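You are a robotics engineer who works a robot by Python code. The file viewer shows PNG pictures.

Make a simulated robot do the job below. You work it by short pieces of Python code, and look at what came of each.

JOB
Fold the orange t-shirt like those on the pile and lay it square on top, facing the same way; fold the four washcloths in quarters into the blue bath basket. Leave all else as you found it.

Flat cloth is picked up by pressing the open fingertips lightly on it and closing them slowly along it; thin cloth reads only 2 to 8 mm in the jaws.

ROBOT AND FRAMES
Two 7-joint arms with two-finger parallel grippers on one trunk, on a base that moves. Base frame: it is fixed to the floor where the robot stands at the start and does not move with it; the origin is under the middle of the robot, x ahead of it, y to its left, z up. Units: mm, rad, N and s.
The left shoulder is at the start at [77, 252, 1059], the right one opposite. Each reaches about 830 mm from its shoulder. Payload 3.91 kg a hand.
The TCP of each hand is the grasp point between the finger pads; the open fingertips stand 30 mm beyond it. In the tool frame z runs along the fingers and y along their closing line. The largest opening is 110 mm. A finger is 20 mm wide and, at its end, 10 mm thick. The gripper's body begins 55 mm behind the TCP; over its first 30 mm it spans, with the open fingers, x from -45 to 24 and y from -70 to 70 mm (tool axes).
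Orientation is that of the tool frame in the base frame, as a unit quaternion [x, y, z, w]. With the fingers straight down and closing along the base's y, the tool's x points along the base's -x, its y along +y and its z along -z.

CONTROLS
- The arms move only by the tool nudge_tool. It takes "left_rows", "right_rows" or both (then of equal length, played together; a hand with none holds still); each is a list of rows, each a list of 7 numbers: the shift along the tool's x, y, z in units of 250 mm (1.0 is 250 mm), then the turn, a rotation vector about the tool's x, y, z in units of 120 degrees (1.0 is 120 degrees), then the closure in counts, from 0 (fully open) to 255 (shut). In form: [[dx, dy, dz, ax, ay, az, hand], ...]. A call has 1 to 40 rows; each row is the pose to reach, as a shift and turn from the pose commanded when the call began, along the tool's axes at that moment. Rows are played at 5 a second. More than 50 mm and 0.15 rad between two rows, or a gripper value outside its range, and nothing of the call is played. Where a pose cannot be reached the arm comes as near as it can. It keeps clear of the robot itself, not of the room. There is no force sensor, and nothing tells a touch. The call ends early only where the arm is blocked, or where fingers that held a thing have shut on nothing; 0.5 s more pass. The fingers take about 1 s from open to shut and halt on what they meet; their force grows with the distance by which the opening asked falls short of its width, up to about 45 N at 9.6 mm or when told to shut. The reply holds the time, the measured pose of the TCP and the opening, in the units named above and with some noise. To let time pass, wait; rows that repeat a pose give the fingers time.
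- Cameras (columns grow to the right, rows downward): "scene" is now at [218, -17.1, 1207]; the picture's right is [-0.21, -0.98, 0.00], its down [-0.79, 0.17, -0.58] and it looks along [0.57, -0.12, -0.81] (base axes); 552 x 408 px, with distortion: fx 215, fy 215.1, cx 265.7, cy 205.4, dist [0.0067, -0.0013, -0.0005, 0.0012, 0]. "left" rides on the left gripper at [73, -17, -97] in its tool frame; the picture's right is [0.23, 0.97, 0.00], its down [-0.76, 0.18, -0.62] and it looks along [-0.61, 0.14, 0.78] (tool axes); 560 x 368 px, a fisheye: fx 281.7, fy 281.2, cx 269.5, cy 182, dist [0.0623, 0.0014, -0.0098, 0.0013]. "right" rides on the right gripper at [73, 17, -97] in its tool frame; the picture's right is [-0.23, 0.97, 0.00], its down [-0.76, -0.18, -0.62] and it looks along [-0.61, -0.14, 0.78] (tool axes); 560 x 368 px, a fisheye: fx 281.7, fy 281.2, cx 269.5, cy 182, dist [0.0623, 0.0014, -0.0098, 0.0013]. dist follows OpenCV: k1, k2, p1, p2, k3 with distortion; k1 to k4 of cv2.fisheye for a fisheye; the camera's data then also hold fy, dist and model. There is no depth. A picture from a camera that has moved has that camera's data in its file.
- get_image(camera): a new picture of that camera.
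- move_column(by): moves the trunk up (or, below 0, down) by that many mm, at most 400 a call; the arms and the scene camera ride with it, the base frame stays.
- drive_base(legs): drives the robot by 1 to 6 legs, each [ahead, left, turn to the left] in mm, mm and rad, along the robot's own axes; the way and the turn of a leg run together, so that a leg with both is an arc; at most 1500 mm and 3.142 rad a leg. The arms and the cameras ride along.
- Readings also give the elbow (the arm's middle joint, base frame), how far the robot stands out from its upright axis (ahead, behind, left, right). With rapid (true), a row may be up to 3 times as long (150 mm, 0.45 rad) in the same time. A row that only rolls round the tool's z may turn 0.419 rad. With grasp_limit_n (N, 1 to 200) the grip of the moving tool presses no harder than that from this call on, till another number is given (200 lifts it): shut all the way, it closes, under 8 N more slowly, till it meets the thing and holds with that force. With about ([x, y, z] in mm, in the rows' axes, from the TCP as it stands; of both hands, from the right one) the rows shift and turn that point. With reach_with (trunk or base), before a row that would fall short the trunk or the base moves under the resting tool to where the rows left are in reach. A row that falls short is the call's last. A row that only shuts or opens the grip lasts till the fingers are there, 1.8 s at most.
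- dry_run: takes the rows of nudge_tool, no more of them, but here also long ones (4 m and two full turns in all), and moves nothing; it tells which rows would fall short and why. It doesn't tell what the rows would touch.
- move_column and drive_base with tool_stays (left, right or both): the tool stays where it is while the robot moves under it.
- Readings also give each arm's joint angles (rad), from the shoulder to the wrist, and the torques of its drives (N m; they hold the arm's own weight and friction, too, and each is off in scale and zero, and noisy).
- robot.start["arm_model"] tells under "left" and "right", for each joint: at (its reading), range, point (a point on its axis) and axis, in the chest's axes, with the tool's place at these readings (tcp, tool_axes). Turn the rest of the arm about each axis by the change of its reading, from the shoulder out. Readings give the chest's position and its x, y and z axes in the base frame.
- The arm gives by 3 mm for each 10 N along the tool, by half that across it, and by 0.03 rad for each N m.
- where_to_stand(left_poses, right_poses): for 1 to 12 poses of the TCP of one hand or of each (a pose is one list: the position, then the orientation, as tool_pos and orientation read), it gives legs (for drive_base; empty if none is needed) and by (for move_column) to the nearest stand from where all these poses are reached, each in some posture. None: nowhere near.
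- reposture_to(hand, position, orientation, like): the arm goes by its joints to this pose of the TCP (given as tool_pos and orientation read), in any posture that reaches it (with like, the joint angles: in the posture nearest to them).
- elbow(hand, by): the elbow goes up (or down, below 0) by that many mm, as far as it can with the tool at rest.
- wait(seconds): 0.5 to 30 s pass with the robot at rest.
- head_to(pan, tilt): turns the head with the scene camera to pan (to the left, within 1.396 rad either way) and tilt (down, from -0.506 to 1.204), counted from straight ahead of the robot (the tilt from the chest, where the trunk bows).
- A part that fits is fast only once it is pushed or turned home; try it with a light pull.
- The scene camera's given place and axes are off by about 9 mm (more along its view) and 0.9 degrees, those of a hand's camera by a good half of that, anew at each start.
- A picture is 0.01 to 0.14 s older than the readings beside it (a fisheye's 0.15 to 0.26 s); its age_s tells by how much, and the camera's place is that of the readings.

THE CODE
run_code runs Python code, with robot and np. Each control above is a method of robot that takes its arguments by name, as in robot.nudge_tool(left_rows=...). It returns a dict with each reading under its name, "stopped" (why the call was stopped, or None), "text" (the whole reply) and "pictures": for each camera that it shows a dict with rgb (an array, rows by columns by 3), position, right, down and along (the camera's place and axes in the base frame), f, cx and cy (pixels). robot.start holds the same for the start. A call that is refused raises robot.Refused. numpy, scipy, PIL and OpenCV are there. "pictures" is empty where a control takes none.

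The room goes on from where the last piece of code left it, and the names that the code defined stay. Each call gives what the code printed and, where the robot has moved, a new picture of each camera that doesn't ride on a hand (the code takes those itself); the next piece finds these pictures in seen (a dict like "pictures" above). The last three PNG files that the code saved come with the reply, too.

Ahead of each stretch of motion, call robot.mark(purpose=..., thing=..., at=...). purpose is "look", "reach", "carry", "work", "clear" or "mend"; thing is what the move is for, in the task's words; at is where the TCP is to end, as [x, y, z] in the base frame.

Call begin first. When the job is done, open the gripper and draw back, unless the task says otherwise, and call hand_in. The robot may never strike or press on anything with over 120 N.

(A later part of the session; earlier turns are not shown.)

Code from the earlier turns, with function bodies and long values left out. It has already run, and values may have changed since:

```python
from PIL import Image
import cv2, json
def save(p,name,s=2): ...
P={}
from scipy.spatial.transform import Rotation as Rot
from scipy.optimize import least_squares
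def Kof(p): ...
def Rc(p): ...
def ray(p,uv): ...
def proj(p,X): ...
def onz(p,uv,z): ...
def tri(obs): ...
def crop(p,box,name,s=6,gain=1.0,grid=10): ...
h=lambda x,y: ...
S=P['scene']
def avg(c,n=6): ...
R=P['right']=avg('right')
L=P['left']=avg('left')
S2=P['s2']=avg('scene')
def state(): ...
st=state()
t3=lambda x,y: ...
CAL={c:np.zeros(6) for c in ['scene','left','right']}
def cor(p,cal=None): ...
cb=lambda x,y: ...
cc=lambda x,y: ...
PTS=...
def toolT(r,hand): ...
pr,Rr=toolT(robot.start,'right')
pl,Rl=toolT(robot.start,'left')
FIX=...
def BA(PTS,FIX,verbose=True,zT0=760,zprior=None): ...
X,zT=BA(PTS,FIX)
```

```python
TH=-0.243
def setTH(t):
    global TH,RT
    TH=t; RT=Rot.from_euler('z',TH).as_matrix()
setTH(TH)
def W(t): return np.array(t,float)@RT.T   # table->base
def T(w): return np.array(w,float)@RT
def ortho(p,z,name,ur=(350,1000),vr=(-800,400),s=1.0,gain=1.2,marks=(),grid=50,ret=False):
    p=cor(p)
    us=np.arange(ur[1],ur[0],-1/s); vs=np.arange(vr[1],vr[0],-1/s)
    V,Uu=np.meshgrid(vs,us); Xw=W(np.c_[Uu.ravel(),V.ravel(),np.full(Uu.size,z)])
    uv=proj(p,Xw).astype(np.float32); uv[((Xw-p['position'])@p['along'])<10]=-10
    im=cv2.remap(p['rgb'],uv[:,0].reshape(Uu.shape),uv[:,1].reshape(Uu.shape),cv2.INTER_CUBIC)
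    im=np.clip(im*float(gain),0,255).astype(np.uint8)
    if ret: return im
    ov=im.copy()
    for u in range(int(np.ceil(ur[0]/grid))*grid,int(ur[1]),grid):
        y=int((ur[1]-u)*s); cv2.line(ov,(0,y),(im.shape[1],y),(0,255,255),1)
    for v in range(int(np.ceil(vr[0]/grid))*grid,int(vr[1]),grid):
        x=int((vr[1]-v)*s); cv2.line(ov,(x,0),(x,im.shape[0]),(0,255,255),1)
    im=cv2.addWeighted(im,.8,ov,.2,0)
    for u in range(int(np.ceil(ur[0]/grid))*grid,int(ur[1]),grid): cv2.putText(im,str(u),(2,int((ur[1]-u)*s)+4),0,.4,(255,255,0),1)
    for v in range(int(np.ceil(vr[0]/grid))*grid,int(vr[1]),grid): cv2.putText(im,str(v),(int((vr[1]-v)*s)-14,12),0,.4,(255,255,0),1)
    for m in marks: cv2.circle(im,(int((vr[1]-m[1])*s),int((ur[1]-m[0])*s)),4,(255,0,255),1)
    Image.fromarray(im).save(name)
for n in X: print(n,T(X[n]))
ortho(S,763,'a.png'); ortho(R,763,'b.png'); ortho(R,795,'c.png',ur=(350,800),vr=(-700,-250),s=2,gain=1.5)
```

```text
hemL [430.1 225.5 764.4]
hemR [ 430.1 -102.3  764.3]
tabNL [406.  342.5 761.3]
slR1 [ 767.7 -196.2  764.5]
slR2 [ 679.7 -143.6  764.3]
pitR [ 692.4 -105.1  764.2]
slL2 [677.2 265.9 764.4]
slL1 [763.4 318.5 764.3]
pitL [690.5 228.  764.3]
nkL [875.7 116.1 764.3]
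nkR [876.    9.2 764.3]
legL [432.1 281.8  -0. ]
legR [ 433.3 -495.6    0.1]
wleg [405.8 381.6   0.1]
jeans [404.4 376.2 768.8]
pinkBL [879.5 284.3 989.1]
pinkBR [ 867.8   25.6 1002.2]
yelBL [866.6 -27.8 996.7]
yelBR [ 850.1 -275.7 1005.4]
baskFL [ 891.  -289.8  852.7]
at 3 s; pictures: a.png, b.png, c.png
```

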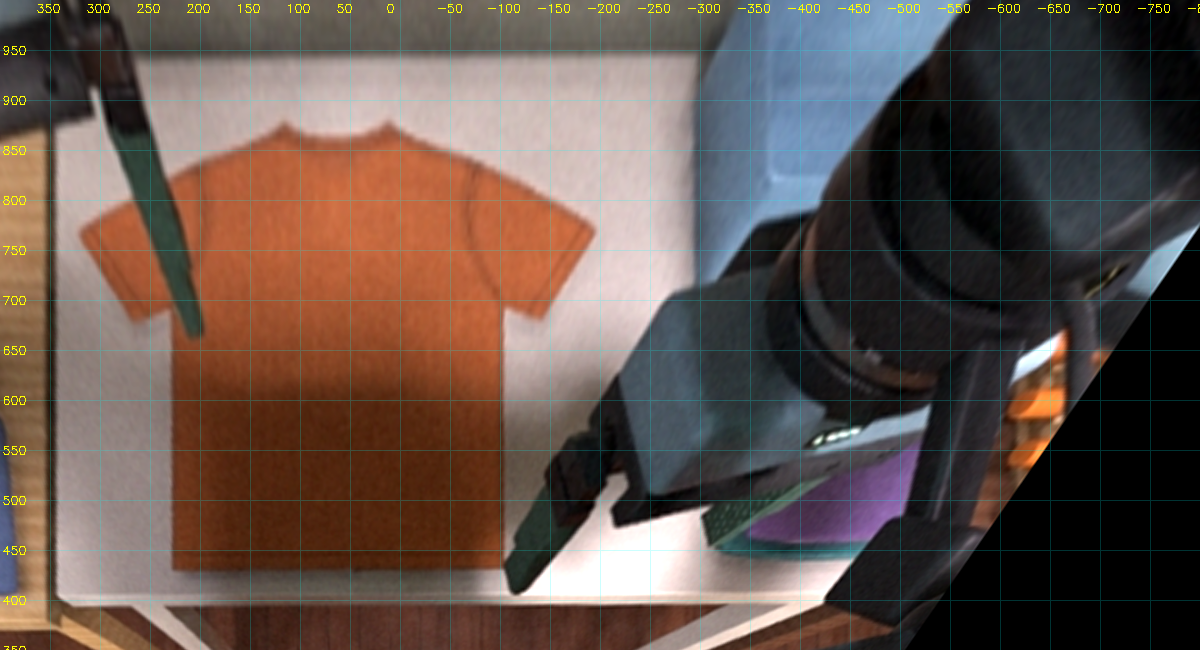

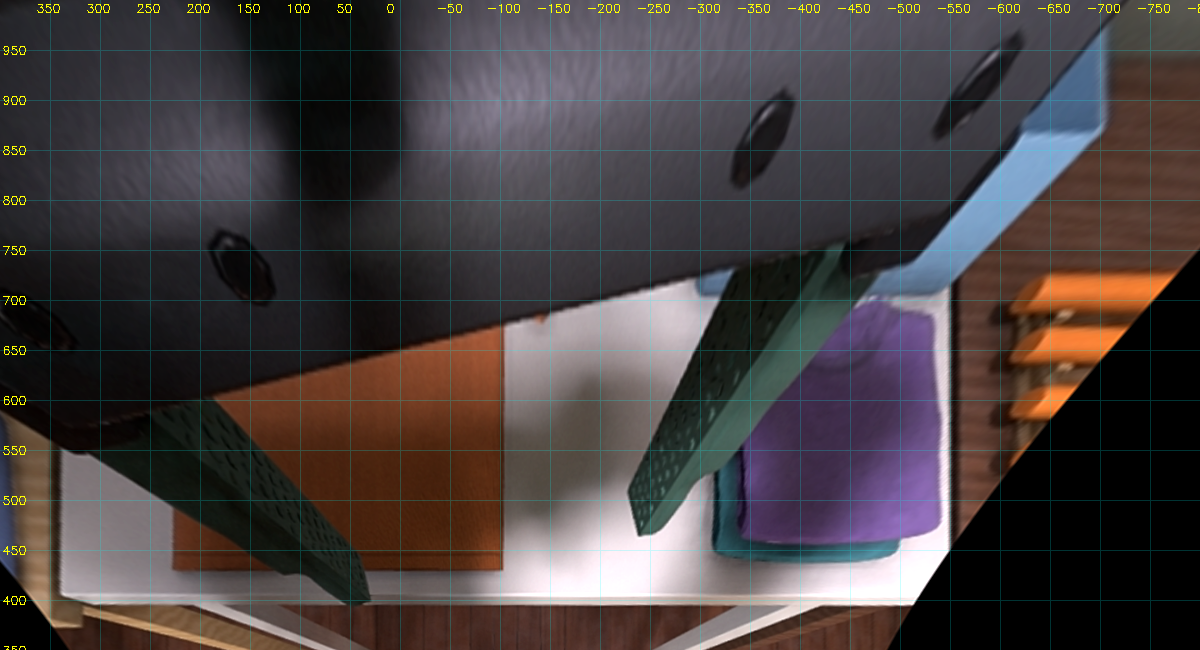

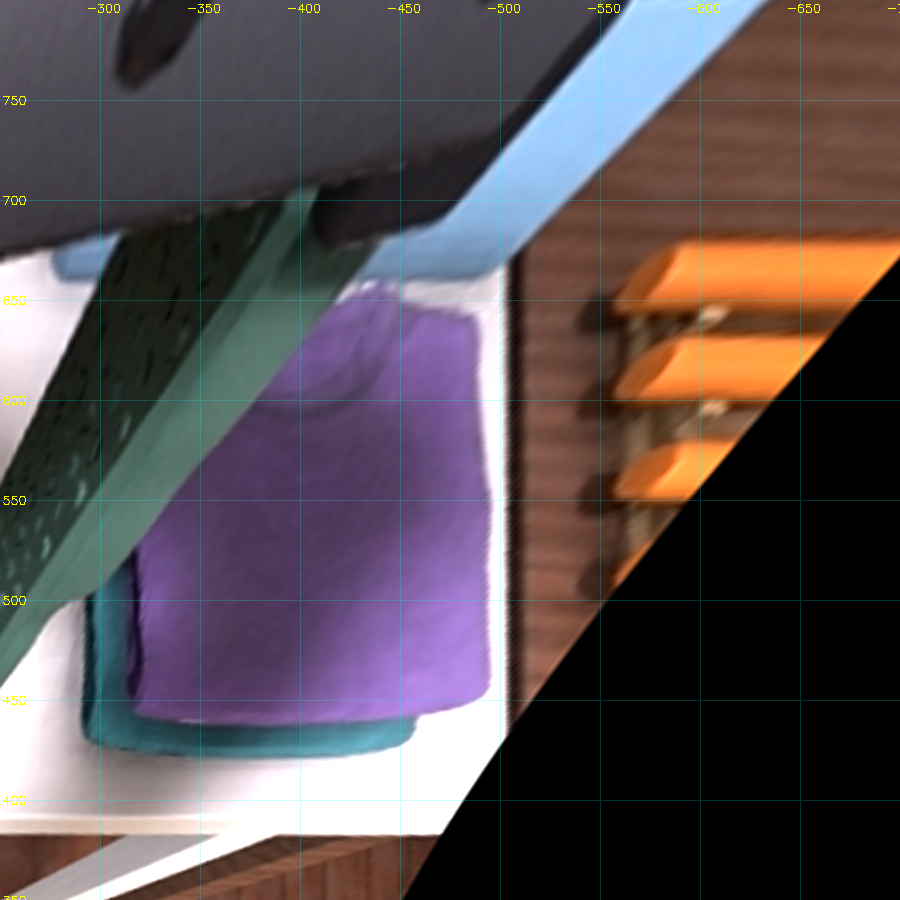

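```python
from scipy.spatial.transform import Slerp
from scipy.interpolate import PchipInterpolator
R0=np.diag([-1.,1,-1])
def ori(yaw=0,pitch=0,roll=0,spin=0):
    # table-frame orientation. spin: about own axis first; pitch>0: fingers point ahead(+u); roll>0: fingers point to the left(+v); yaw last
    return Rot.from_euler('z',yaw,degrees=True).as_matrix()@Rot.from_euler('x',roll,degrees=True).as_matrix()@Rot.from_euler('y',-pitch,degrees=True).as_matrix()@Rot.from_euler('z',spin,degrees=True).as_matrix()@R0
def tip2tcp(tip,Rt): return np.array(tip,float)-Rt[:,2]*30
def pose(tip,Rt): return list(np.round(W(tip2tcp(tip,Rt)),1))+list(np.round(Rot.from_matrix(RT@Rt).as_quat(),4))
print(ori(pitch=30)[:,2],ori(roll=30)[:,2])
f=lambda l:[[float(x) for x in q] for q in l]
r=robot.where_to_stand(left_poses=f([pose((745,260,763),ori()),pose((745,40,780),ori(roll=40)),pose((450,-60,763),ori()),pose((450,10,780),ori(roll=-40))]),
  right_poses=f([pose((450,185,763),ori()),pose((450,114,780),ori(roll=40)),pose((745,-136,763),ori()),pose((745,85,780),ori(roll=-40))]))
print(r['text'])
print(T([-5.3,0,0]))
```

```text
[ 0.5  0.  -0.9] [ 0.   0.5 -0.9]
legs: None
by: None
[-5.1 -1.3  0. ]
at 3 s; pictures: scene
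```

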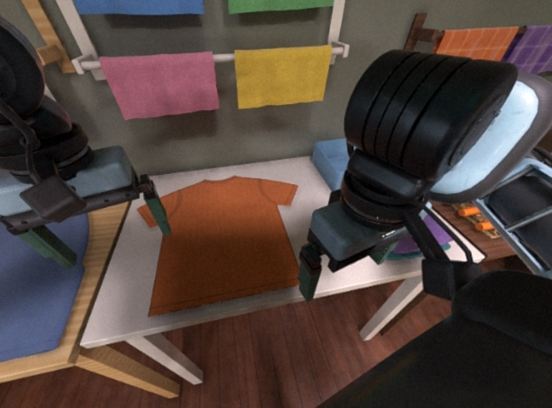

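```python
AM=robot.start['arm_model']
def fk(hand,q,full=False):
    m=AM[hand]; Rm=np.eye(3); t=np.zeros(3); pts=[];axs=[]
    for i in range(7):
        a=np.array(m['axis'][i]);a/=np.linalg.norm(a); p=np.array(m['point'][i])
        pts.append(Rm@p+t); axs.append(Rm@a)
        Ri=Rot.from_rotvec(a*(q[i]-m['at'][i])).as_matrix()
        t=t+Rm@(p-Ri@p); Rm=Rm@Ri
    pos=Rm@np.array(m['tcp'])+t; Rt=Rm@np.array(m['tool_axes']).T
    return (pos,Rt,np.array(pts),np.array(axs)) if full else (pos,Rt)
CH=np.array(robot.start['chest axes']).T; CP=np.array(robot.start['chest position'])
for hd in ['left','right']:
    p,Rt=fk(hd,robot.start[hd+'_joint angles']); print(CP+CH@p, np.round(CH@Rt,2).tolist())
def ik(hand,pos,Rt,q0,it=60):
    rg=np.array(AM[hand]['range']); q=np.array(q0,float)
    for k in range(it):
        p,Rq,pts,axs=fk(hand,q,True)
        e=np.r_[(pos-p)/300,Rot.from_matrix(Rt@Rq.T).as_rotvec()]
        if np.linalg.norm(e)<1e-3: break
        J=np.r_[np.cross(axs,p-pts).T/300,axs.T]
        free=np.ones(7)
        for _ in range(3):
            Jf=J*free; dq=Jf.T@np.linalg.solve(Jf@Jf.T+0.003*np.eye(6),e)
            bad=((q<=rg[:,0]+1e-6)&(dq<0))|((q>=rg[:,1]-1e-6)&(dq>0))
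            if not bad.any(): break
            free[bad]=0
        q=np.clip(q+dq*min(1,.4/(np.abs(dq).max()+1e-9)),rg[:,0],rg[:,1])
    return q,np.linalg.norm(e[:3])*300,np.linalg.norm(e[3:])
def reach(hand,tip,Rt,stand,q0=None,cp=None,ch=None,dyaw=0):
    cp=CP-np.array([-5.3,0,0]) if cp is None else cp; ch=CH if ch is None else ch
    Rb=Rot.from_euler('z',dyaw).as_matrix()
    pos=ch.T@(Rb.T@(tip2tcp(tip,Rt)-np.array([stand[0],stand[1],0]))-cp)
    return ik(hand,pos,ch.T@Rb.T@Rt,AM[hand]['at'] if q0 is None else q0)
tests=[('left',(745,260,763),ori()),('left',(745,260,763),ori(pitch=20)),('left',(745,40,780),ori(roll=40)),('left',(745,40,780),ori(roll=40,pitch=20)),('left',(450,-60,763),ori()),('left',(450,10,780),ori(roll=-40)),
 ('right',(450,185,763),ori()),('right',(450,114,780),ori(roll=40)),('right',(745,-136,763),ori()),('right',(745,85,780),ori(roll=-40))]
for stand in [(80,60),(130,60),(170,60)]:
    print(stand)
    for hd,tip,Rt in tests:
        q,e1,e2=reach(hd,tip,Rt,stand); print('  ',hd,tip,np.round(q,2).tolist(),round(e1),round(e2,2))
for l,r_ in [([0,2],[6,7]),([0],[6]),([4,5],[8,9]),([1,3],[6,7])]:
    print(l,robot.where_to_stand(left_poses=f([pose(*tests[i][1:]) for i in l]),right_poses=f([pose(*tests[i][1:]) for i in r_]))['text'])
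```

```text
[ 471.6   72.4 1005.6] [[-1.0, -0.0, 0.0], [-0.0, 1.0, 0.0], [-0.0, 0.0, -1.0]]
[ 315.  -189.3  972.6] [[-1.0, 0.01, -0.0], [0.01, 1.0, 0.01], [0.0, 0.01, -1.0]]
(80, 60)
   left (745, 260, 763) [2.04, 0.39, -1.65, 1.01, -1.58, 1.43, -2.52] 0 0.0
   left (745, 260, 763) [2.05, 0.59, -1.7, 1.46, -1.92, 1.17, -2.18] 0 0.0
   left (745, 40, 780) [2.01, -0.4, -2.06, 0.16, -1.7, 1.77, -2.46] 77 0.09
   left (745, 40, 780) [1.9, -0.4, -1.57, 0.53, -2.46, 1.72, -2.35] 19 0.04
   left (450, -60, 763) [2.12, -0.13, -1.78, 1.66, -1.61, 1.36, -1.34] 0 0.0
   left (450, 10, 780) [1.84, 0.55, -1.64, 2.19, -1.99, 0.84, -1.45] 0 0.0
   right (450, 185, 763) [1.75, -0.13, -1.46, 1.64, 1.2, -1.75, 1.72] 0 0.0
   right (450, 114, 780) [1.34, 0.45, -1.13, 2.18, 1.06, -1.27, 1.45] 0 0.0
   right (745, -136, 763) [1.82, 0.35, -1.16, 1.0, 1.16, -1.65, 0.58] 0 0.0
   right (745, 85, 780) [1.96, -0.4, -1.57, 0.42, 0.94, -1.83, 0.76] 63 0.13
(130, 60)
   left (745, 260, 763) [2.05, 0.54, -1.67, 1.34, -1.61, 1.42, -2.34] 0 0.0
   left (745, 260, 763) [2.06, 0.69, -1.73, 1.7, -1.97, 1.2, -2.03] 0 0.0
   left (745, 40, 780) [1.94, -0.4, -1.57, 0.5, -2.18, 1.92, -2.3] 35 0.07
   left (745, 40, 780) [2.04, -0.4, -1.94, 0.7, -2.0, 1.73, -2.14] 0 0.0
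   left (450, -60, 763) [2.14, -0.17, -1.8, 1.79, -1.62, 1.35, -1.18] 0 0.0
   left (450, 10, 780) [1.83, 0.53, -1.7, 2.34, -2.16, 0.88, -1.24] 0 0.0
   right (450, 185, 763) [1.75, -0.15, -1.51, 1.77, 1.21, -1.76, 1.87] 0 0.0
   right (450, 114, 780) [1.32, 0.46, -1.21, 2.33, 0.95, -1.29, 1.6] 0 0.0
   right (745, -136, 763) [1.74, 0.48, -1.14, 1.33, 1.17, -1.71, 0.74] 0 0.0
   right (745, 85, 780) [1.94, -0.4, -1.57, 0.51, 0.97, -1.92, 0.85] 38 0.08
(170, 60)
   left (745, 260, 763) [2.06, 0.63, -1.68, 1.54, -1.63, 1.41, -2.22] 0 0.0
   left (745, 260, 763) [2.07, 0.75, -1.76, 1.87, -2.02, 1.23, -1.92] 0 0.0
   left (745, 40, 780) [1.92, -0.4, -1.57, 0.58, -2.16, 2.0, -2.22] 16 0.03
   left (745, 40, 780) [2.14, -0.35, -2.05, 0.98, -1.82, 1.74, -1.94] 0 0.0
   left (450, -60, 763) [2.15, -0.21, -1.81, 1.87, -1.63, 1.34, -1.05] 0 0.0
   left (450, 10, 780) [1.81, 0.5, -1.74, 2.44, -2.3, 0.95, -1.09] 0 0.0
   right (450, 185, 763) [1.75, -0.18, -1.56, 1.86, 1.22, -1.76, 2.0] 0 0.0
   right (450, 114, 780) [1.31, 0.46, -1.29, 2.43, 0.85, -1.31, 1.71] 0 0.0
   right (745, -136, 763) [1.68, 0.57, -1.12, 1.54, 1.18, -1.74, 0.85] 0 0.0
   right (745, 85, 780) [1.92, -0.4, -1.57, 0.59, 0.99, -2.0, 0.93] 19 0.04
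[0, 2] legs: None
by: None
[0] legs: [[225.0, -75.0, 0.0]]
by: 0.0
[4, 5] legs: [[150.0, -150.0, 0.0], [0.0, 0.0, 0.524]]
by: 0.0
[1, 3] legs: [[225.0, 0.0, 0.0], [0.0, 0.0, -0.262]]
by: 0.0
at 3 s; pictures: scene
```

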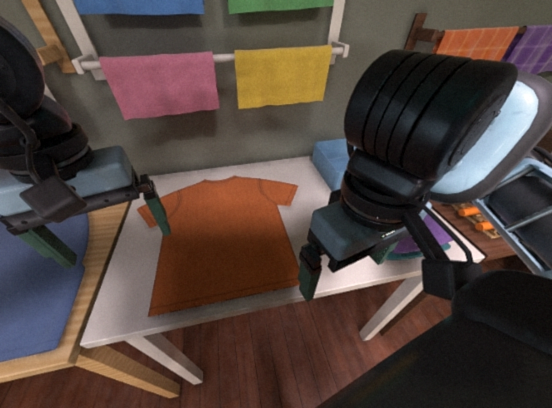

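```python
for z in [0,250]:
    print('z',z)
    print(onz(cor(R),[(u,0) for u in range(120,521,50)],z)[:,:2].round().tolist())
    print(onz(cor(S),[(10,403),(100,380),(200,352),(276,333),(380,307),(500,280)],z)[:,:2].round().tolist())
    print(onz(cor(S2),[(320,405),(380,365),(450,320)],z)[:,:2].round().tolist())
```

```text
z 0
[[113.0, -700.0], [185.0, -518.0], [242.0, -346.0], [286.0, -178.0], [321.0, -8.0], [347.0, 172.0], [364.0, 370.0], [371.0, 599.0], [365.0, 878.0]]
[[294.0, 1092.0], [294.0, 736.0], [303.0, 301.0], [303.0, -62.0], [303.0, -606.0], [291.0, -1296.0]]
[[204.0, -255.0], [197.0, -583.0], [183.0, -1056.0]]
z 250
[[144.0, -578.0], [199.0, -438.0], [242.0, -307.0], [277.0, -178.0], [303.0, -48.0], [323.0, 90.0], [336.0, 242.0], [341.0, 417.0], [337.0, 630.0]]
[[278.0, 863.0], [278.0, 580.0], [285.0, 236.0], [285.0, -52.0], [285.0, -483.0], [275.0, -1030.0]]
[[208.0, -210.0], [203.0, -471.0], [191.0, -847.0]]
at 3 s; pictures: none, as the robot has not moved
```

```python
LAST={'r':robot.start}
CMD={}
def sync(r=None,hands=('left','right')):
    r=r or LAST['r']
    for hd in hands:
        p,Rm=toolT(r,hd); w=CMD[hd][2] if hd in CMD else 110.
        CMD[hd]=(p,Rm,w)
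def tipT(hd,r=None):
    r=r or LAST['r']; p,Rm=toolT(r,hd); return T(p+Rm[:,2]*30)
def brief(r=None):
    r=r or LAST['r']
    print('t',r['time_s'],'stopped',r['stopped'],'base',T(list(r['robot x, y, heading'][:2])+[0])[:2],round(r['robot x, y, heading'][2]-TH,3),'chest',T(r['chest position']))
    for hd in ['left','right']:
        p,Rm=toolT(r,hd)
        print(' ',hd,'tip',tipT(hd,r),'z-ax',np.round(RT.T@Rm[:,2],2).tolist(),'w',r[hd+'_width'],'meas-cmd',T(p-CMD[hd][0]) if hd in CMD else '', 'q',np.round(r[hd+'_joint angles'],2).tolist(),'tau',np.round(r[hd+'_joint torques'],1).tolist())
def legto(u,v,dyaw=0):
    x,y,a=LAST['r']['robot x, y, heading']; tg=W((u,v,0)); th=TH+dyaw-a
    d=Rot.from_euler('z',-a).as_matrix()[:2,:2]@(tg[:2]-np.array([x,y]))
    V=np.eye(2) if abs(th)<1e-4 else np.array([[np.sin(th),-(1-np.cos(th))],[1-np.cos(th),np.sin(th)]])/th
    l=np.linalg.solve(V,d); return [float(l[0]),float(l[1]),float(th)]
def drive(u,v,dyaw=0,**kw):
    r=robot.drive_base(legs=[legto(u,v,dyaw)],**kw); LAST['r']=r; sync(); brief(); return r
def snap(c,key=None,n=4):
    p=avg(c,n); p['cam']=c
    if key: P[key]=p
    return p
robot.mark(purpose='reach',thing='orange t-shirt',at=[float(x) for x in W((745,275,793))])
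r=drive(145,60)
print(r['text'])
r=robot.head_to(pan=0.0,tilt=0.85); LAST['r']=r
p=snap('scene','s3'); crop(p,(0,0,552,408),'a.png',2,1.2,20)
ortho(p,763,'b.png')
```

```text
t 4.6 stopped None base [150.9  63.5] -0.008 chest [ 211.3   60.  1070.1]
  left tip [622.9 130.4 975. ] z-ax [0.0, 0.0, -1.0] w 110.0 meas-cmd [0. 0. 0.] q [2.41, 0.43, -1.5, 1.76, -1.29, 1.7, -1.78] tau [18.1, 0.8, 7.9, -0.1, 0.1, -0.1, 0.0]
  right tip [ 464.5 -130.2  942.4] z-ax [-0.01, 0.01, -1.0] w 110.0 meas-cmd [0. 0. 0.] q [1.92, 0.76, -0.89, 2.48, 1.9, -2.01, 1.74] tau [13.6, 0.6, 4.8, -2.0, 0.1, 0.1, 0.1]
time_s: 4.6
left_tool_pos: [636.0, -23.3, 1005.0]
left_orientation: [0.124, 0.992, 0.0, 0.0]
left_width: 110.0
left_joint angles: [2.412, 0.429, -1.499, 1.763, -1.29, 1.703, -1.78]
left_joint torques: [18.14, 0.75, 7.92, -0.08, 0.07, -0.1, 0.03]
left_elbow: [618.1, 281.0, 1146.8]
right_tool_pos: [419.7, -238.4, 972.4]
right_orientation: [0.127, 0.992, 0.004, -0.003]
right_width: 110.0
right_joint angles: [1.915, 0.759, -0.89, 2.475, 1.904, -2.009, 1.744]
right_joint torques: [13.61, 0.6, 4.79, -2.05, 0.08, 0.07, 0.1]
right_elbow: [369.0, -509.0, 1021.0]
trunk travel left (down, up): [-322.0, 192.0]
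robot x, y, heading: [161.7, 25.3, -0.251]
stands out: [520.0, 310.0, 430.0, 540.0]
chest position: [219.5, 7.4, 1070.1]
chest axes: [[0.8179, -0.208, -0.5365], [0.2464, 0.9692, 0.0], [0.52, -0.1322, 0.8439]]
head pan, tilt: [-0.45, 0.75]
at 6 s; pictures: scene, a.png, b.png
```

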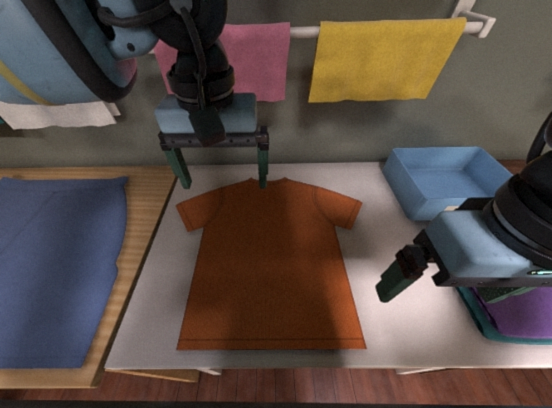

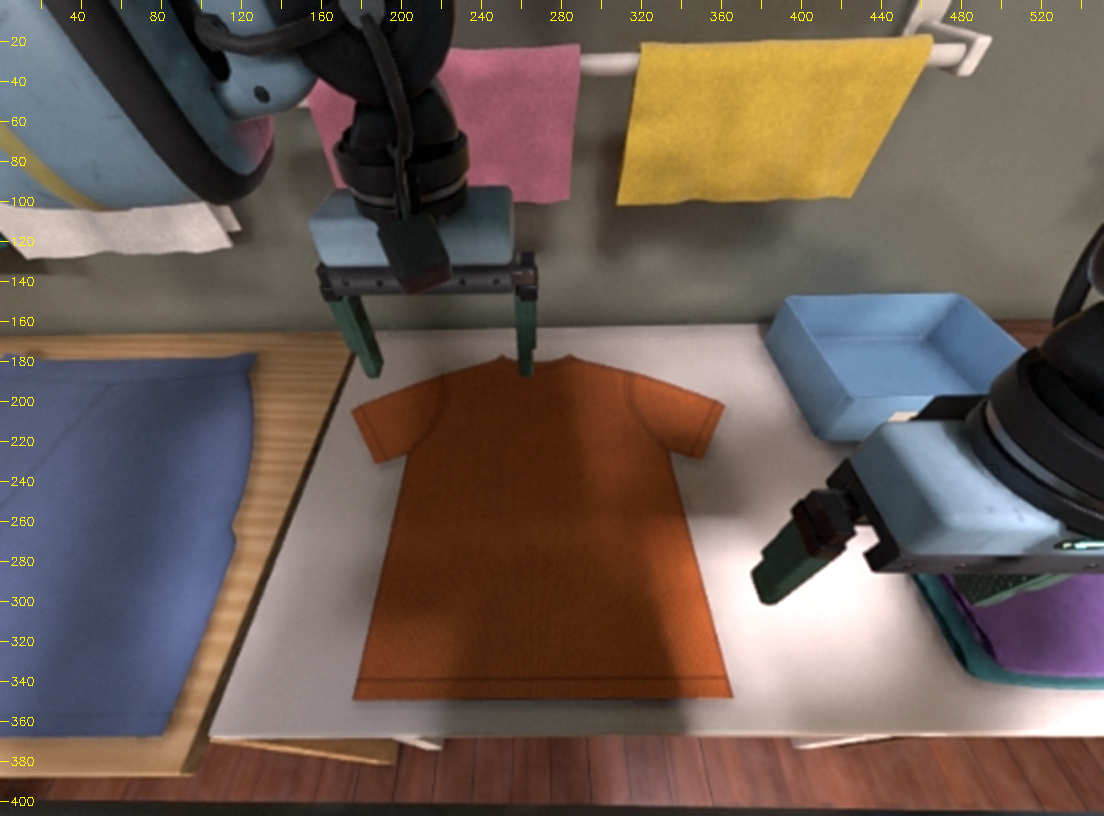

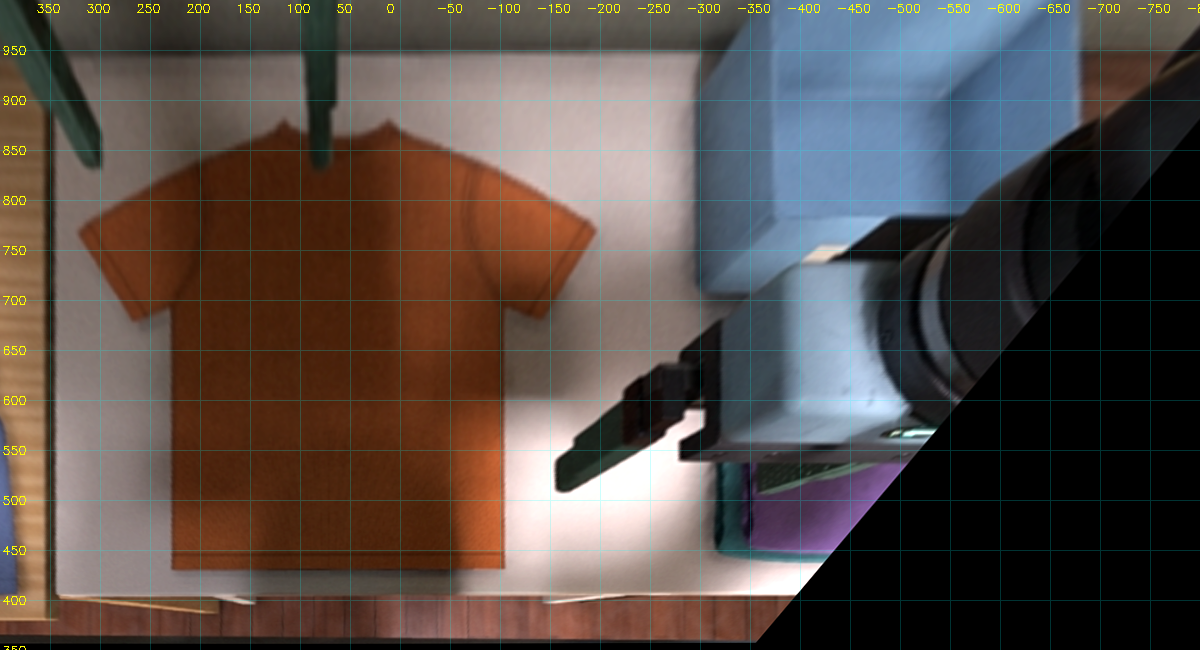

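```python
snap('left','l3',5); snap('right','r3',5)
crop(P['l3'],(0,0,560,300),'a.png',3,1.8,20)
crop(P['r3'],(0,0,560,300),'b.png',3,1.3,20)
crop(P['s3'],(370,130,552,360),'c.png',5,1.3,10)
```

```text
at 6 s; pictures: a.png, b.png, c.png
```

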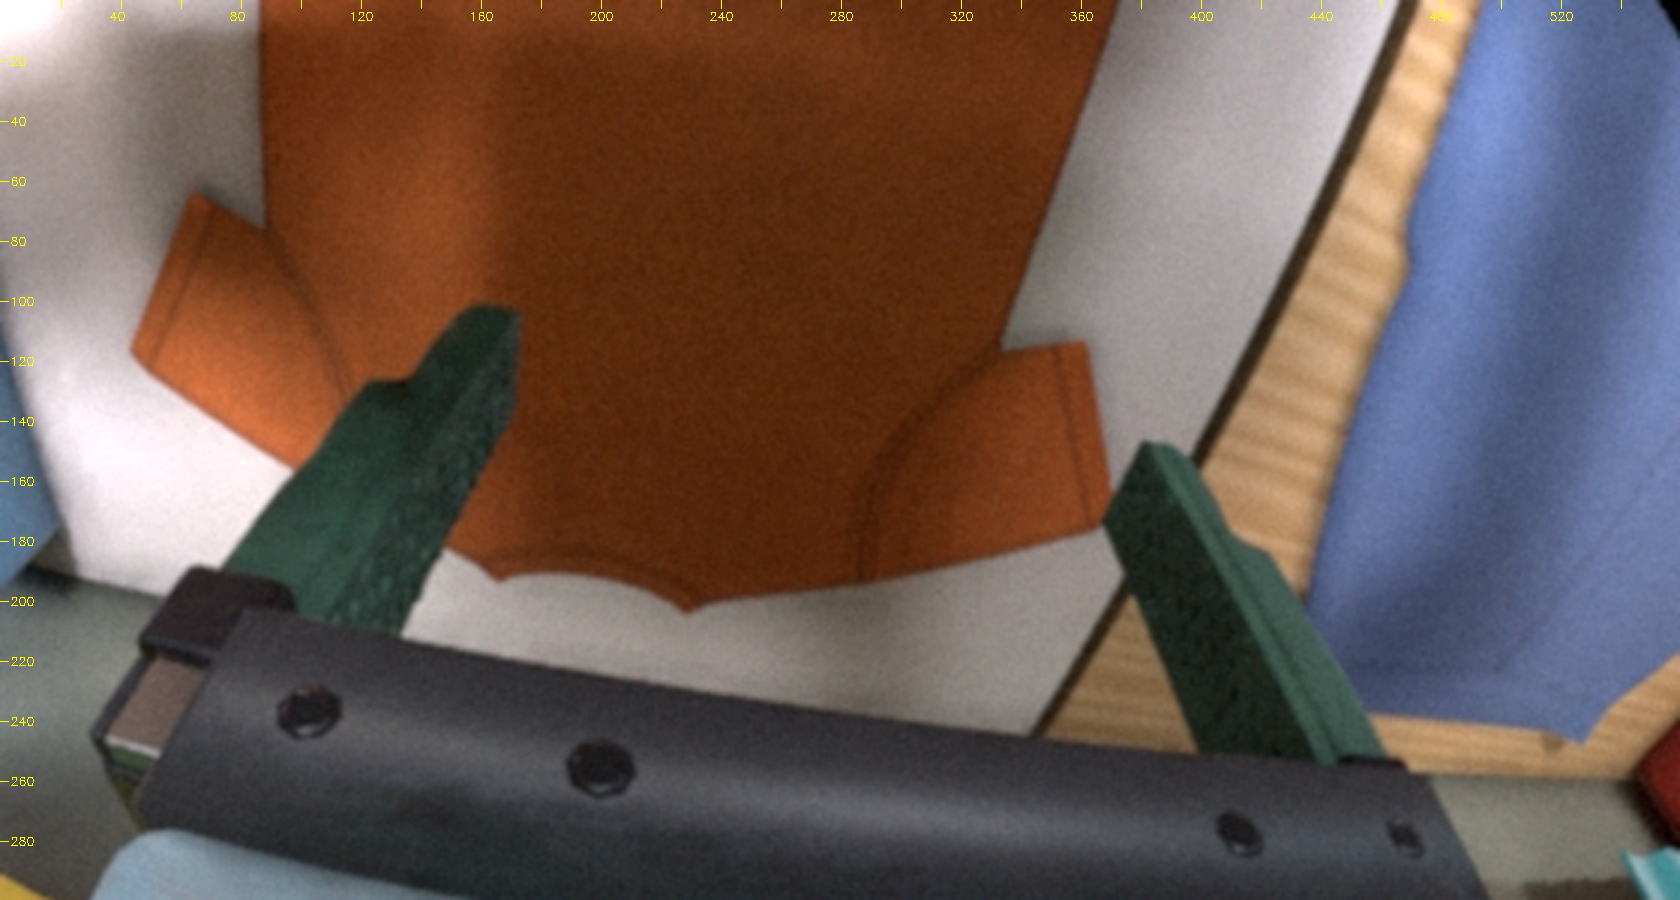

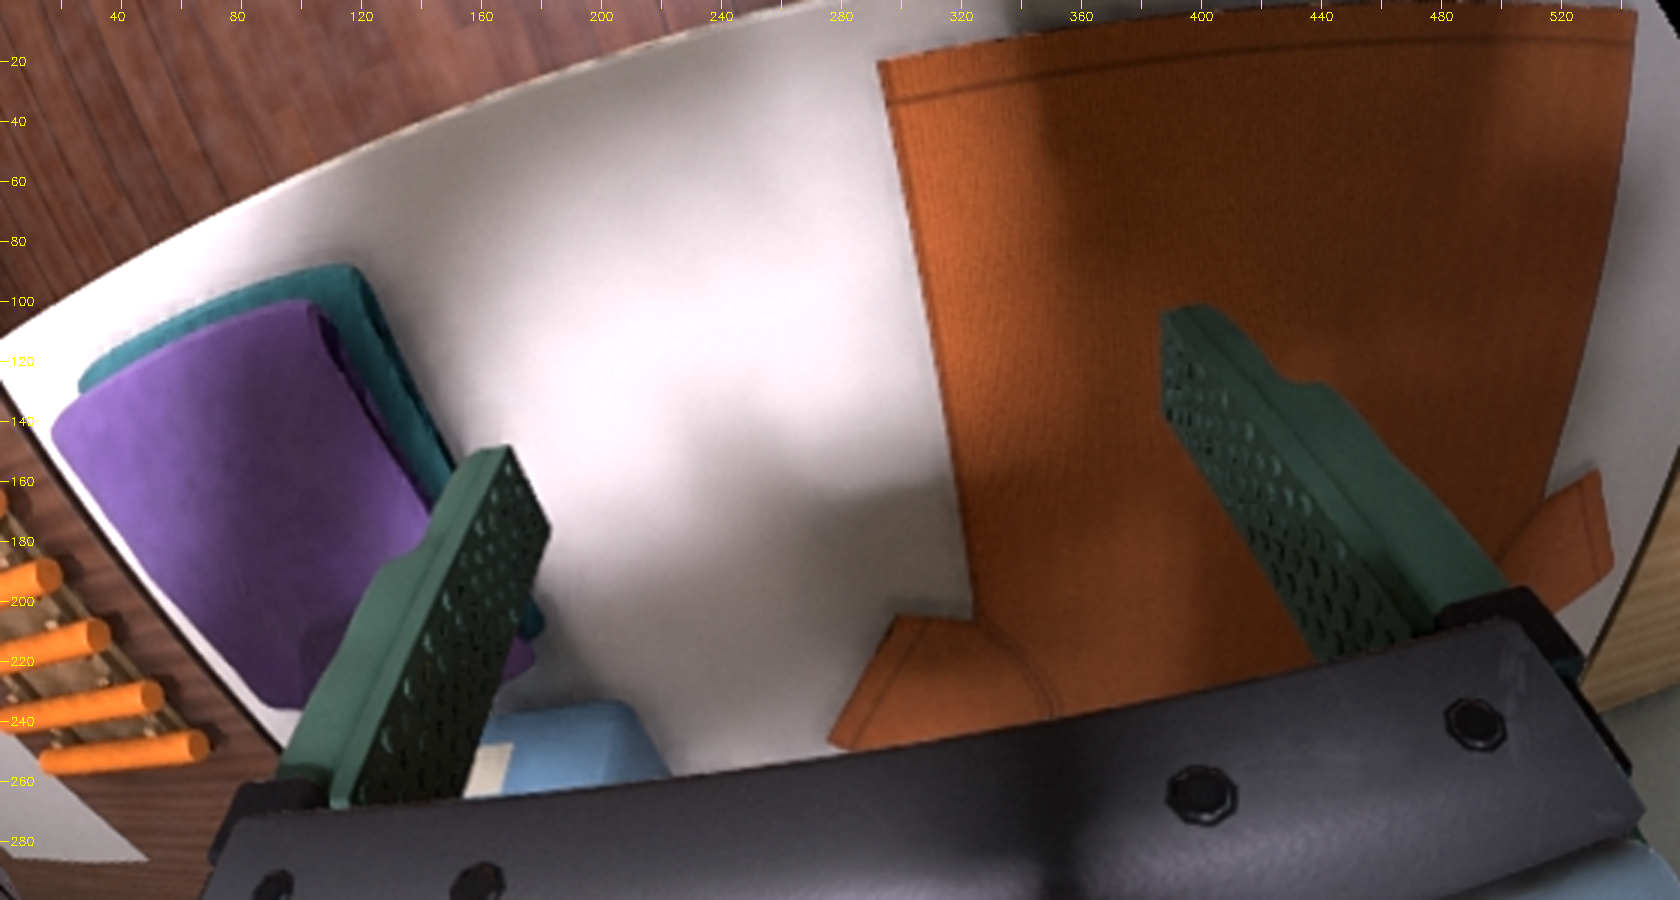

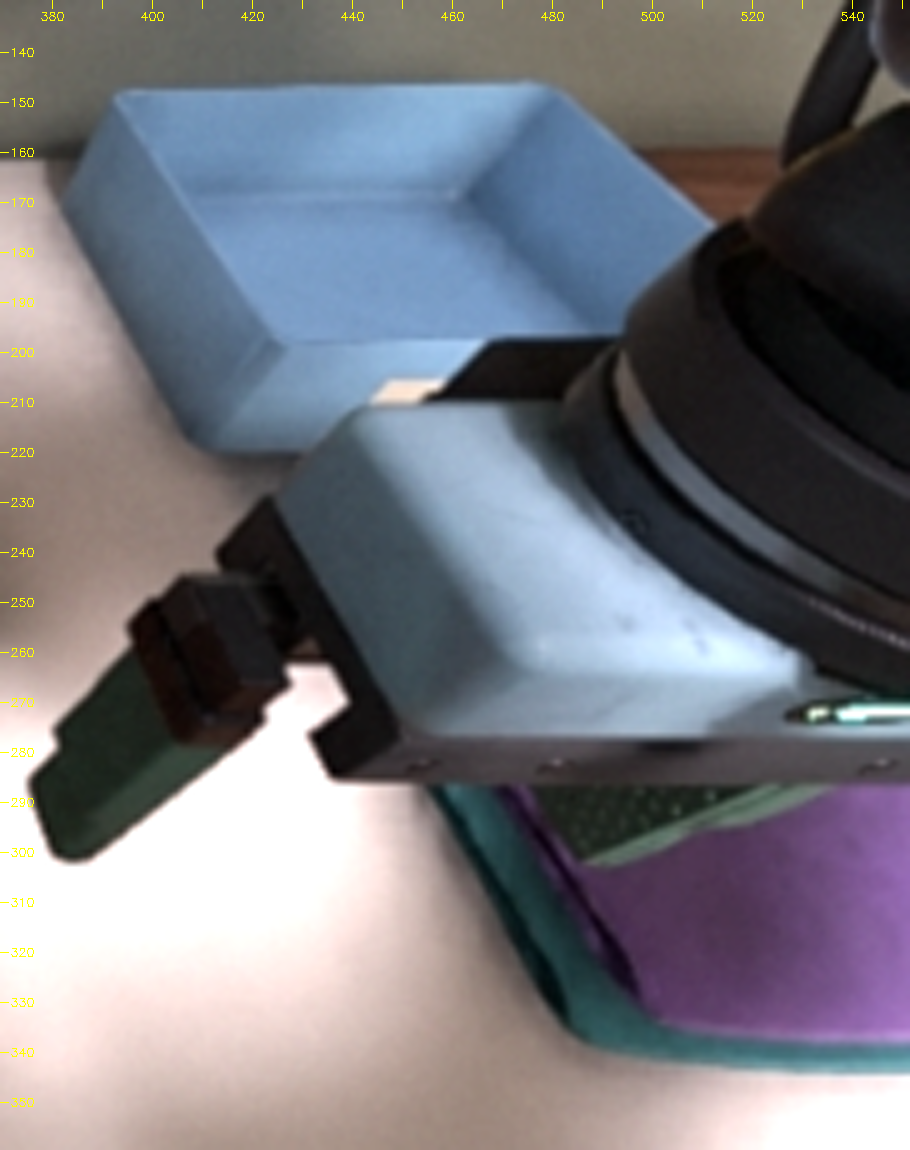

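```python
def add(n,*obs): PTS[n][1].extend(obs)
add('hemL',('s3',h(353,699)),('r3',t3(1637,11))); add('hemR',('s3',h(733,697)),('r3',t3(877,61)))
add('tabNL',('s3',h(209,736))); add('slR1',('s3',h(725,405)),('l3',t3(131,352)),('r3',t3(827,741)))
add('slR2',('s3',h(703,458)),('l3',t3(193,191)),('r3',t3(897,614))); add('pitR',('s3',h(670,452)),('l3',t3(265,230)),('r3',t3(974,620)))
add('slL2',('s3',h(376,463)),('l3',t3(1087,342)),('r3',t3(1598,470))); add('slL1',('s3',h(352,410)),('r3',t3(1615,569)))
add('pitL',('s3',h(406,455)),('l3',t3(1002,351))); add('nkL',('s3',h(502,355)),('l3',t3(688,613))); add('nkR',('s3',h(571,354)),('l3',t3(498,582)))
add('jeans',('s3',h(164,736))); add('yelBL',('s3',h(617,205))); add('yelBR',('s3',h(852,197))); add('pinkBR',('s3',h(569,199))); add('baskFL',('s3',h(786,296)))
c5=lambda x,y:(370+x/5-.4,130+y/5-.4)
PTS['purpNL']=(None,[('right',(102,149.5)),('r3',t3(308,303)),('s3',c5(652,1015))])
PTS['purpNR']=(None,[('right',(10,158.5)),('r3',t3(51,430))])
PTS['purpFR']=(None,[('right',(61,243)),('r3',t3(263,704))])
PTS['tealNL']=(None,[('right',(114,139.5)),('r3',t3(352,268)),('s3',c5(575,1030))])
PTS['yelTL']=(None,[('up',cc(558,381)),('s2',h(470,101)),('s3',h(641,44))])
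PTS['yelTR']=(None,[('up',cc(909,380)),('s2',h(663,90)),('s3',h(933,35))])
PTS['pinkTR']=(None,[('up',cc(486,381)),('s2',h(425,104)),('s3',h(580,45))])
X,zT=BA(PTS,FIX,verbose=False)
for n in X: print(n,T(X[n]))
```

```text
scene [-0.46, -0.76, 0.42] [-5.1  5.4  0.3]
left [-0.37, -0.01, 0.22] [-4.8 -0.7  3.8]
right [-0.48, 0.12, -0.33] [-5.  -1.7  5.9]
zT 761.7034288418284 1.5964116554221959 cost 36.713883701892925
hemL [430.3 226.2 764.6]
hemR [ 430.6 -102.8  764.5]
tabNL [405.6 342.8 761.6]
slR1 [ 766.5 -196.   765. ]
slR2 [ 677.8 -142.   765.1]
pitR [ 692.1 -104.6  764.3]
slL2 [676.7 265.4 764.9]
slL1 [765.1 319.5 764.8]
pitL [690.2 228.6 764.7]
nkL [876.4 115.7 764.7]
nkR [877.2   9.1 764.6]
legL [433.8 281.   -0.1]
legR [ 435.2 -497.     0. ]
wleg [407.4 380.7   0. ]
jeans [404.9 378.  766.8]
pinkBL [874.1 282.4 991.5]
pinkBR [ 861.    25.5 1005. ]
yelBL [ 851.8  -26.6 1002.1]
yelBR [ 846.5 -274.6 1007.2]
baskFL [ 900.1 -294.6  848.1]
purpNL [ 449.3 -322.3  790.1]
purpNR [ 452.2 -488.8  798.4]
purpFR [ 636.5 -484.8  799.8]
tealNL [ 448.1 -313.6  767.1]
yelTL [ 881.5  -34.3 1131.7]
yelTR [ 866.3 -283.7 1134.9]
pinkTR [ 886.1   20.6 1131. ]
at 6 s; pictures: none, as the robot has not moved
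```

```python
def cmdT(hd):
    p,Rm,w=CMD[hd]; return T(p+Rm[:,2]*30),RT.T@Rm,w
def plan(hd,keys,start=None):
    # keys: (rows, tip, R, width); None keeps the previous value
    tip,Rt,w=start or cmdT(hd); ts=[0];tp=[tip];Rs=[Rt];ws=[w]
    for n,a,b,c in keys:
        ts.append(ts[-1]+n); tp.append(tp[-1] if a is None else np.array(a,float)); Rs.append(Rs[-1] if b is None else b); ws.append(ws[-1] if c is None else c)
    ts=np.array(ts,float); tt=np.arange(1,int(ts[-1])+1)
    def pch(y):
        y=np.array(y,float); e=0.6
        t2=np.r_[ts[0]-e,ts,ts[-1]+e]; y2=np.concatenate([y[:1],y,y[-1:]]); return PchipInterpolator(t2,y2,axis=0)(tt)
    Pn=pch(tp); Wn=np.interp(tt,ts,ws)
    RR=Rot.from_matrix(np.array(Rs)); ang=np.r_[0,np.cumsum([(RR[i].inv()*RR[i+1]).magnitude()+1e-7 for i in range(len(Rs)-1)])]
    Rn=Slerp(ang,RR)(np.clip(pch(ang),0,ang[-1])).as_matrix()
    return [(Pn[i],Rn[i],Wn[i]) for i in range(len(tt))]
def torows(hd,path,base=None):
    p0,Rm0,_=base or CMD[hd]; rows=[]; pp=p0;Rp=Rm0; mx=[0,0]
    for tip,Rt,w in path:
        p=W(tip2tcp(tip,Rt)); Rm=RT@Rt
        mx=[max(mx[0],np.linalg.norm(p-pp)),max(mx[1],Rot.from_matrix(Rp.T@Rm).magnitude())]; pp=p;Rp=Rm
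        rows.append([float(x) for x in np.r_[Rm0.T@(p-p0)/250,Rot.from_matrix(Rm0.T@Rm).as_rotvec()/np.radians(120),np.clip(round(255*(1-w/110)),0,255)]])
    return rows,mx
def paths(left,right,starts={}):
    ps={hd:plan(hd,k,starts.get(hd)) for hd,k in [('left',left),('right',right)] if k}
    n=max(len(v) for v in ps.values())
    return {hd:v+[v[-1]]*(n-len(v)) for hd,v in ps.items()},n
def dry(left=None,right=None,step=1):
    ps,n=paths(left,right); kw={}
    step=max(step,int(np.ceil(n/40)))
    for hd,v in ps.items():
        print(hd,n,'rows, max step',np.round(torows(hd,v)[1],3).tolist())
        kw[hd+'_rows']=torows(hd,v[::-1][::step][::-1])[0]
    r=robot.dry_run(**kw); print(r['text']); return r
def go(left=None,right=None,quiet=False,**opt):
    ps,n=paths(left,right)
    for hd,v in ps.items():
        mx=torows(hd,v)[1]; assert (mx[0]<50 and mx[1]<0.15) or opt.get('rapid'),(hd,mx)
    for i in range(0,n,40):
        kw={hd+'_rows':torows(hd,v[i:i+40])[0] for hd,v in ps.items()}
        r=robot.nudge_tool(**kw,**opt); LAST['r']=r
        for hd,v in ps.items():
            tip,Rt,w=v[i:i+40][-1]; CMD[hd]=(W(tip2tcp(tip,Rt)),RT@Rt,w)
        if r['stopped']:
            print('STOPPED',r['text']); sync(); break
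    if not quiet: brief()
    return r
def mark(purpose,thing,tip): robot.mark(purpose=purpose,thing=thing,at=[round(float(x),1) for x in W(np.array(tip,float)+[0,0,30])])
Lk=[(7,(735,268,850),ori(),50),(4,(748,278,776),None,44)]
Rk=[(8,(456,170,850),ori(),46),(4,(450,204,776),None,40)]
dry(Lk,Rk)
Lf=[(2,(748,258,762),None,0),(3,(748,225,835),ori(roll=8,pitch=4),0),(3,(748,150,865),ori(roll=18,pitch=10),0),(3,(748,80,830),ori(roll=28,pitch=15),0),(3,(748,47,782),ori(roll=35,pitch=15),0)]
Rf=[(3,(450,186,762),None,0),(3,(450,175,790),ori(roll=10),0),(3,(450,150,800),ori(roll=22),0),(3,(450,125,792),ori(roll=34),0),(3,(450,113,782),ori(roll=42),0)]
dry(Lk+[(1,None,None,None)]+Lf,Rk+Rf)
```

```text
left 12 rows, max step [42.432, 0.001]
right 12 rows, max step [54.883, 0.003]
every row is in reach
left 27 rows, max step [42.432, 0.07]
right 27 rows, max step [54.883, 0.073]
every row is in reach
at 6 s; pictures: scene
```

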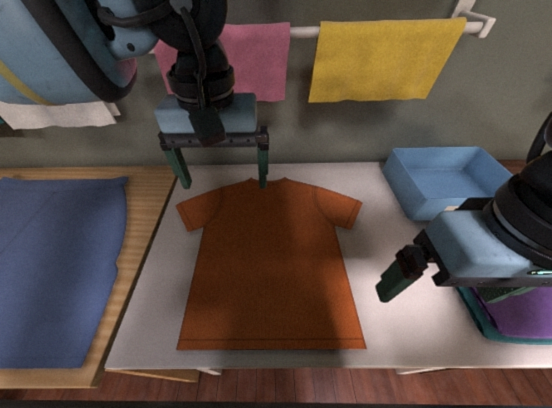

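```python
mark('reach','orange t-shirt (left sleeve and hem corner)',(748,278,772))
Lk=[(9,(738,270,840),ori(),48),(4,(748,278,772),None,44)]
Rk=[(9,(456,170,845),ori(),46),(4,(450,204,772),None,40)]
go(Lk,Rk)
def views(gl=1.8,gr=1.4,box=(130,20,430,260),s=3,n=3):
    a=snap('left','l',n); b=snap('right','r',n); c=snap('scene','s',n)
    x0,y0,x1,y1=box
    def g(p):
        im=p['rgb'][y0:y1,x0:x1].astype(float); k=min(3,235/np.percentile(im,99)); return cv2.resize(np.clip(im*k,0,255).astype(np.uint8),None,fx=s,fy=s,interpolation=cv2.INTER_CUBIC)
    Image.fromarray(np.hstack([g(a),g(b)])).save('hands.png'); crop(c,(0,0,552,408),'scene2.png',2,1.3,20)
views()
```

```text
t 9.0 stopped None base [151.3  63.6] -0.008 chest [ 211.5   59.9 1069.3]
  left tip [747.7 278.  772.4] z-ax [0.0, 0.0, -1.0] w 44.9 meas-cmd [-0.3 -0.   0.4] q [2.08, 0.62, -1.68, 1.43, -1.6, 1.42, -2.32] tau [21.0, 1.1, 7.9, 1.7, 0.0, 0.0, 0.1]
  right tip [449.9 204.1 772.3] z-ax [0.01, 0.0, -1.0] w 40.0 meas-cmd [-0.3  0.1  0.3] q [2.0, -0.23, -1.68, 1.74, 1.42, -1.52, 1.98] tau [14.7, -1.3, 7.9, 0.8, -0.0, 0.1, 0.2]
at 9 s; pictures: scene, hands.png, scene2.png
```

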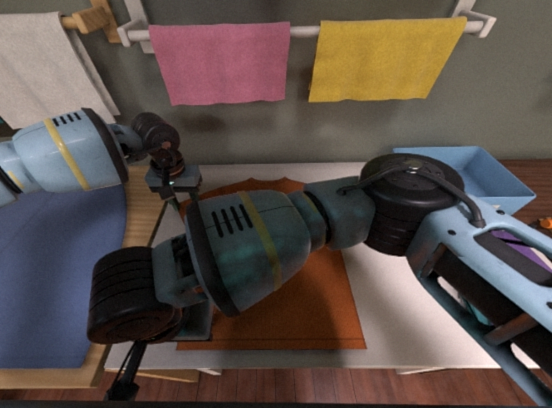

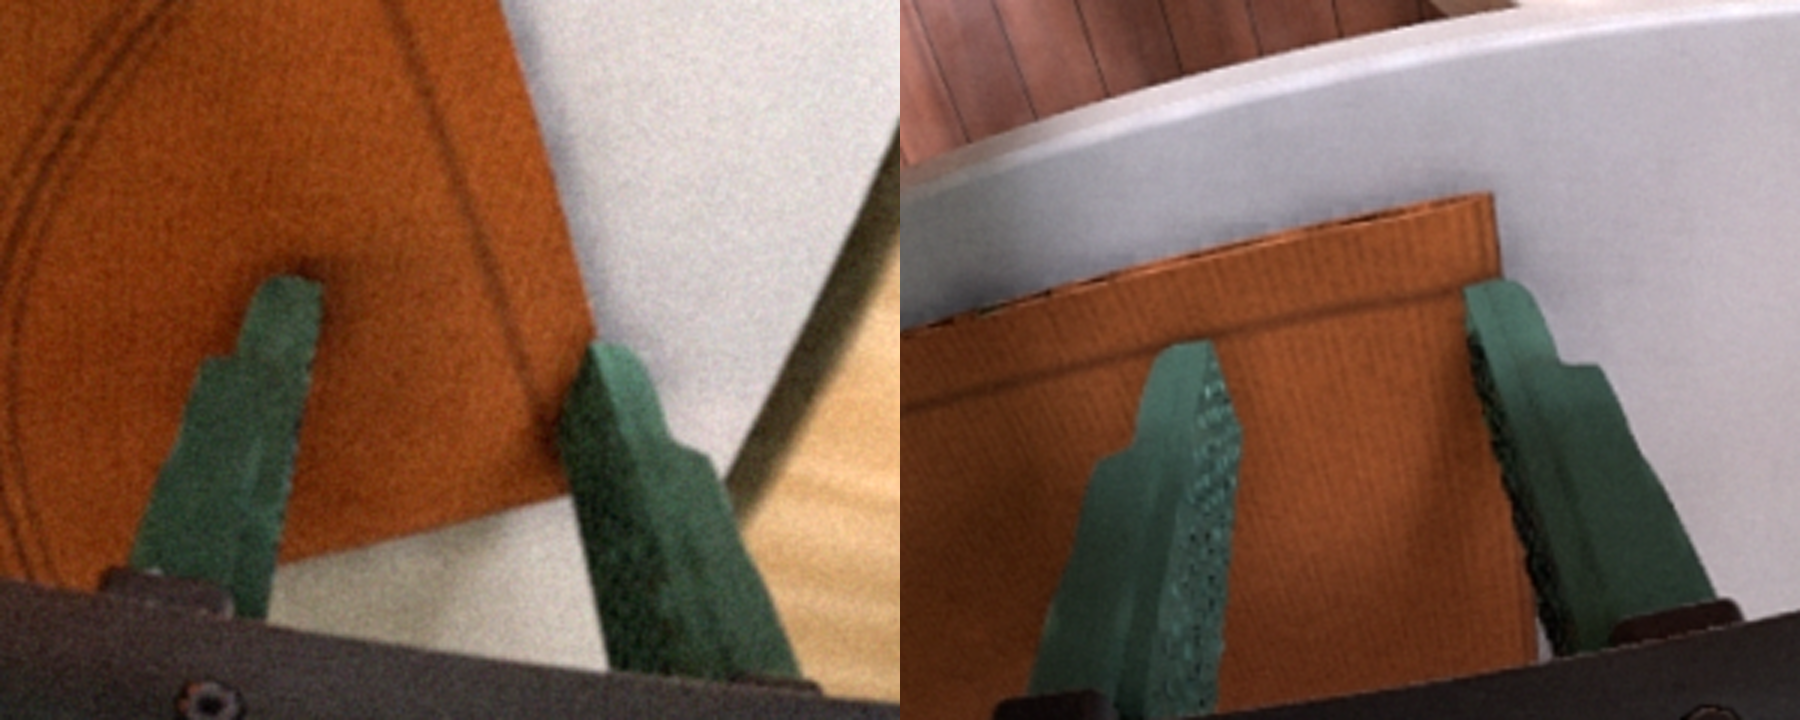

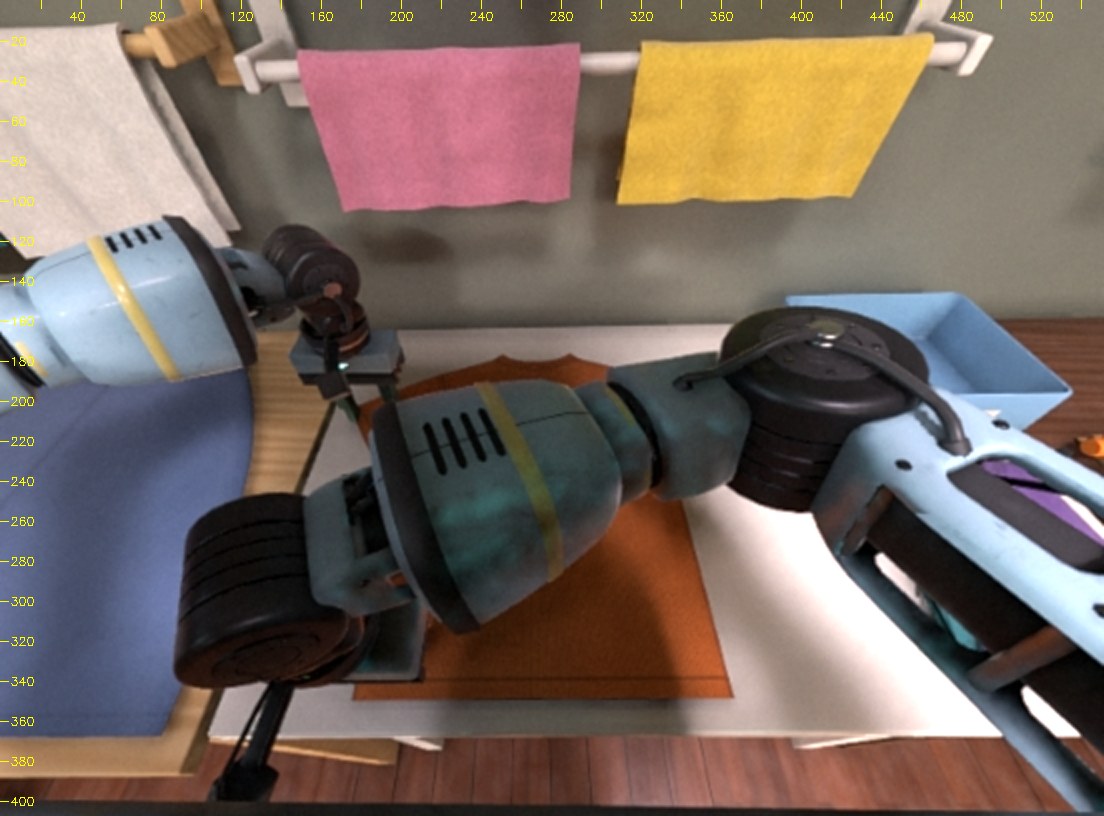

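```python
hl=lambda x,y:(130+x/3-1/3,20+y/3-1/3)
hr=lambda x,y:(130+(x-900)/3-1/3,20+y/3-1/3)
for z in [760,764,768]: print(z,T(onz(cor(P['r']),hr(1493,193),z)),T(onz(cor(P['l']),[hl(500,0),hl(595,335),hl(280,565),hl(570,495)],z)).round().tolist())
def force(hd,r,r0):
    q=r[hd+'_joint angles']; p,Rq,pts,axs=fk(hd,q,True); ch=np.array(r['chest axes']).T
    J=np.cross(axs,p-pts)/1000
    dt=np.array(r[hd+'_joint torques'])-np.array(r0[hd+'_joint torques'])
    return T(ch@np.linalg.lstsq(J,-dt,rcond=None)[0])
r0=LAST['r']
go([(2,(748,277,764),None,None)],[(2,(449,202,764),None,None)])
print(force('left',LAST['r'],r0),force('right',LAST['r'],r0))
```

```text
760 [429.9 233.3 760. ] [[690.0, 273.0, 760.0], [743.0, 306.0, 760.0], [814.0, 256.0, 760.0], [780.0, 314.0, 760.0]]
764 [428.4 232.7 764. ] [[690.0, 272.0, 764.0], [741.0, 304.0, 764.0], [810.0, 256.0, 764.0], [777.0, 312.0, 764.0]]
768 [426.8 232.2 768. ] [[689.0, 272.0, 768.0], [739.0, 303.0, 768.0], [806.0, 256.0, 768.0], [774.0, 310.0, 768.0]]
t 9.9 stopped None base [151.2  63.7] -0.008 chest [ 211.2   59.9 1069.3]
  left tip [747.9 277.1 766.5] z-ax [0.0, 0.0, -1.0] w 42.0 meas-cmd [-0.2  0.1  2.5] q [2.07, 0.62, -1.68, 1.42, -1.61, 1.41, -2.32] tau [18.8, 0.2, 6.8, 1.4, 0.0, -0.2, 0.1]
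  right tip [448.5 201.8 764.6] z-ax [0.01, 0.0, -1.0] w 40.0 meas-cmd [-0.7 -0.2  0.6] q [1.99, -0.22, -1.7, 1.74, 1.41, -1.51, 1.98] tau [14.7, -1.0, 7.6, 0.6, 0.1, 0.0, 0.1]
[-2.   1.5  5.2] [-0.4  0.6  0.4]
at 10 s; pictures: scene
```

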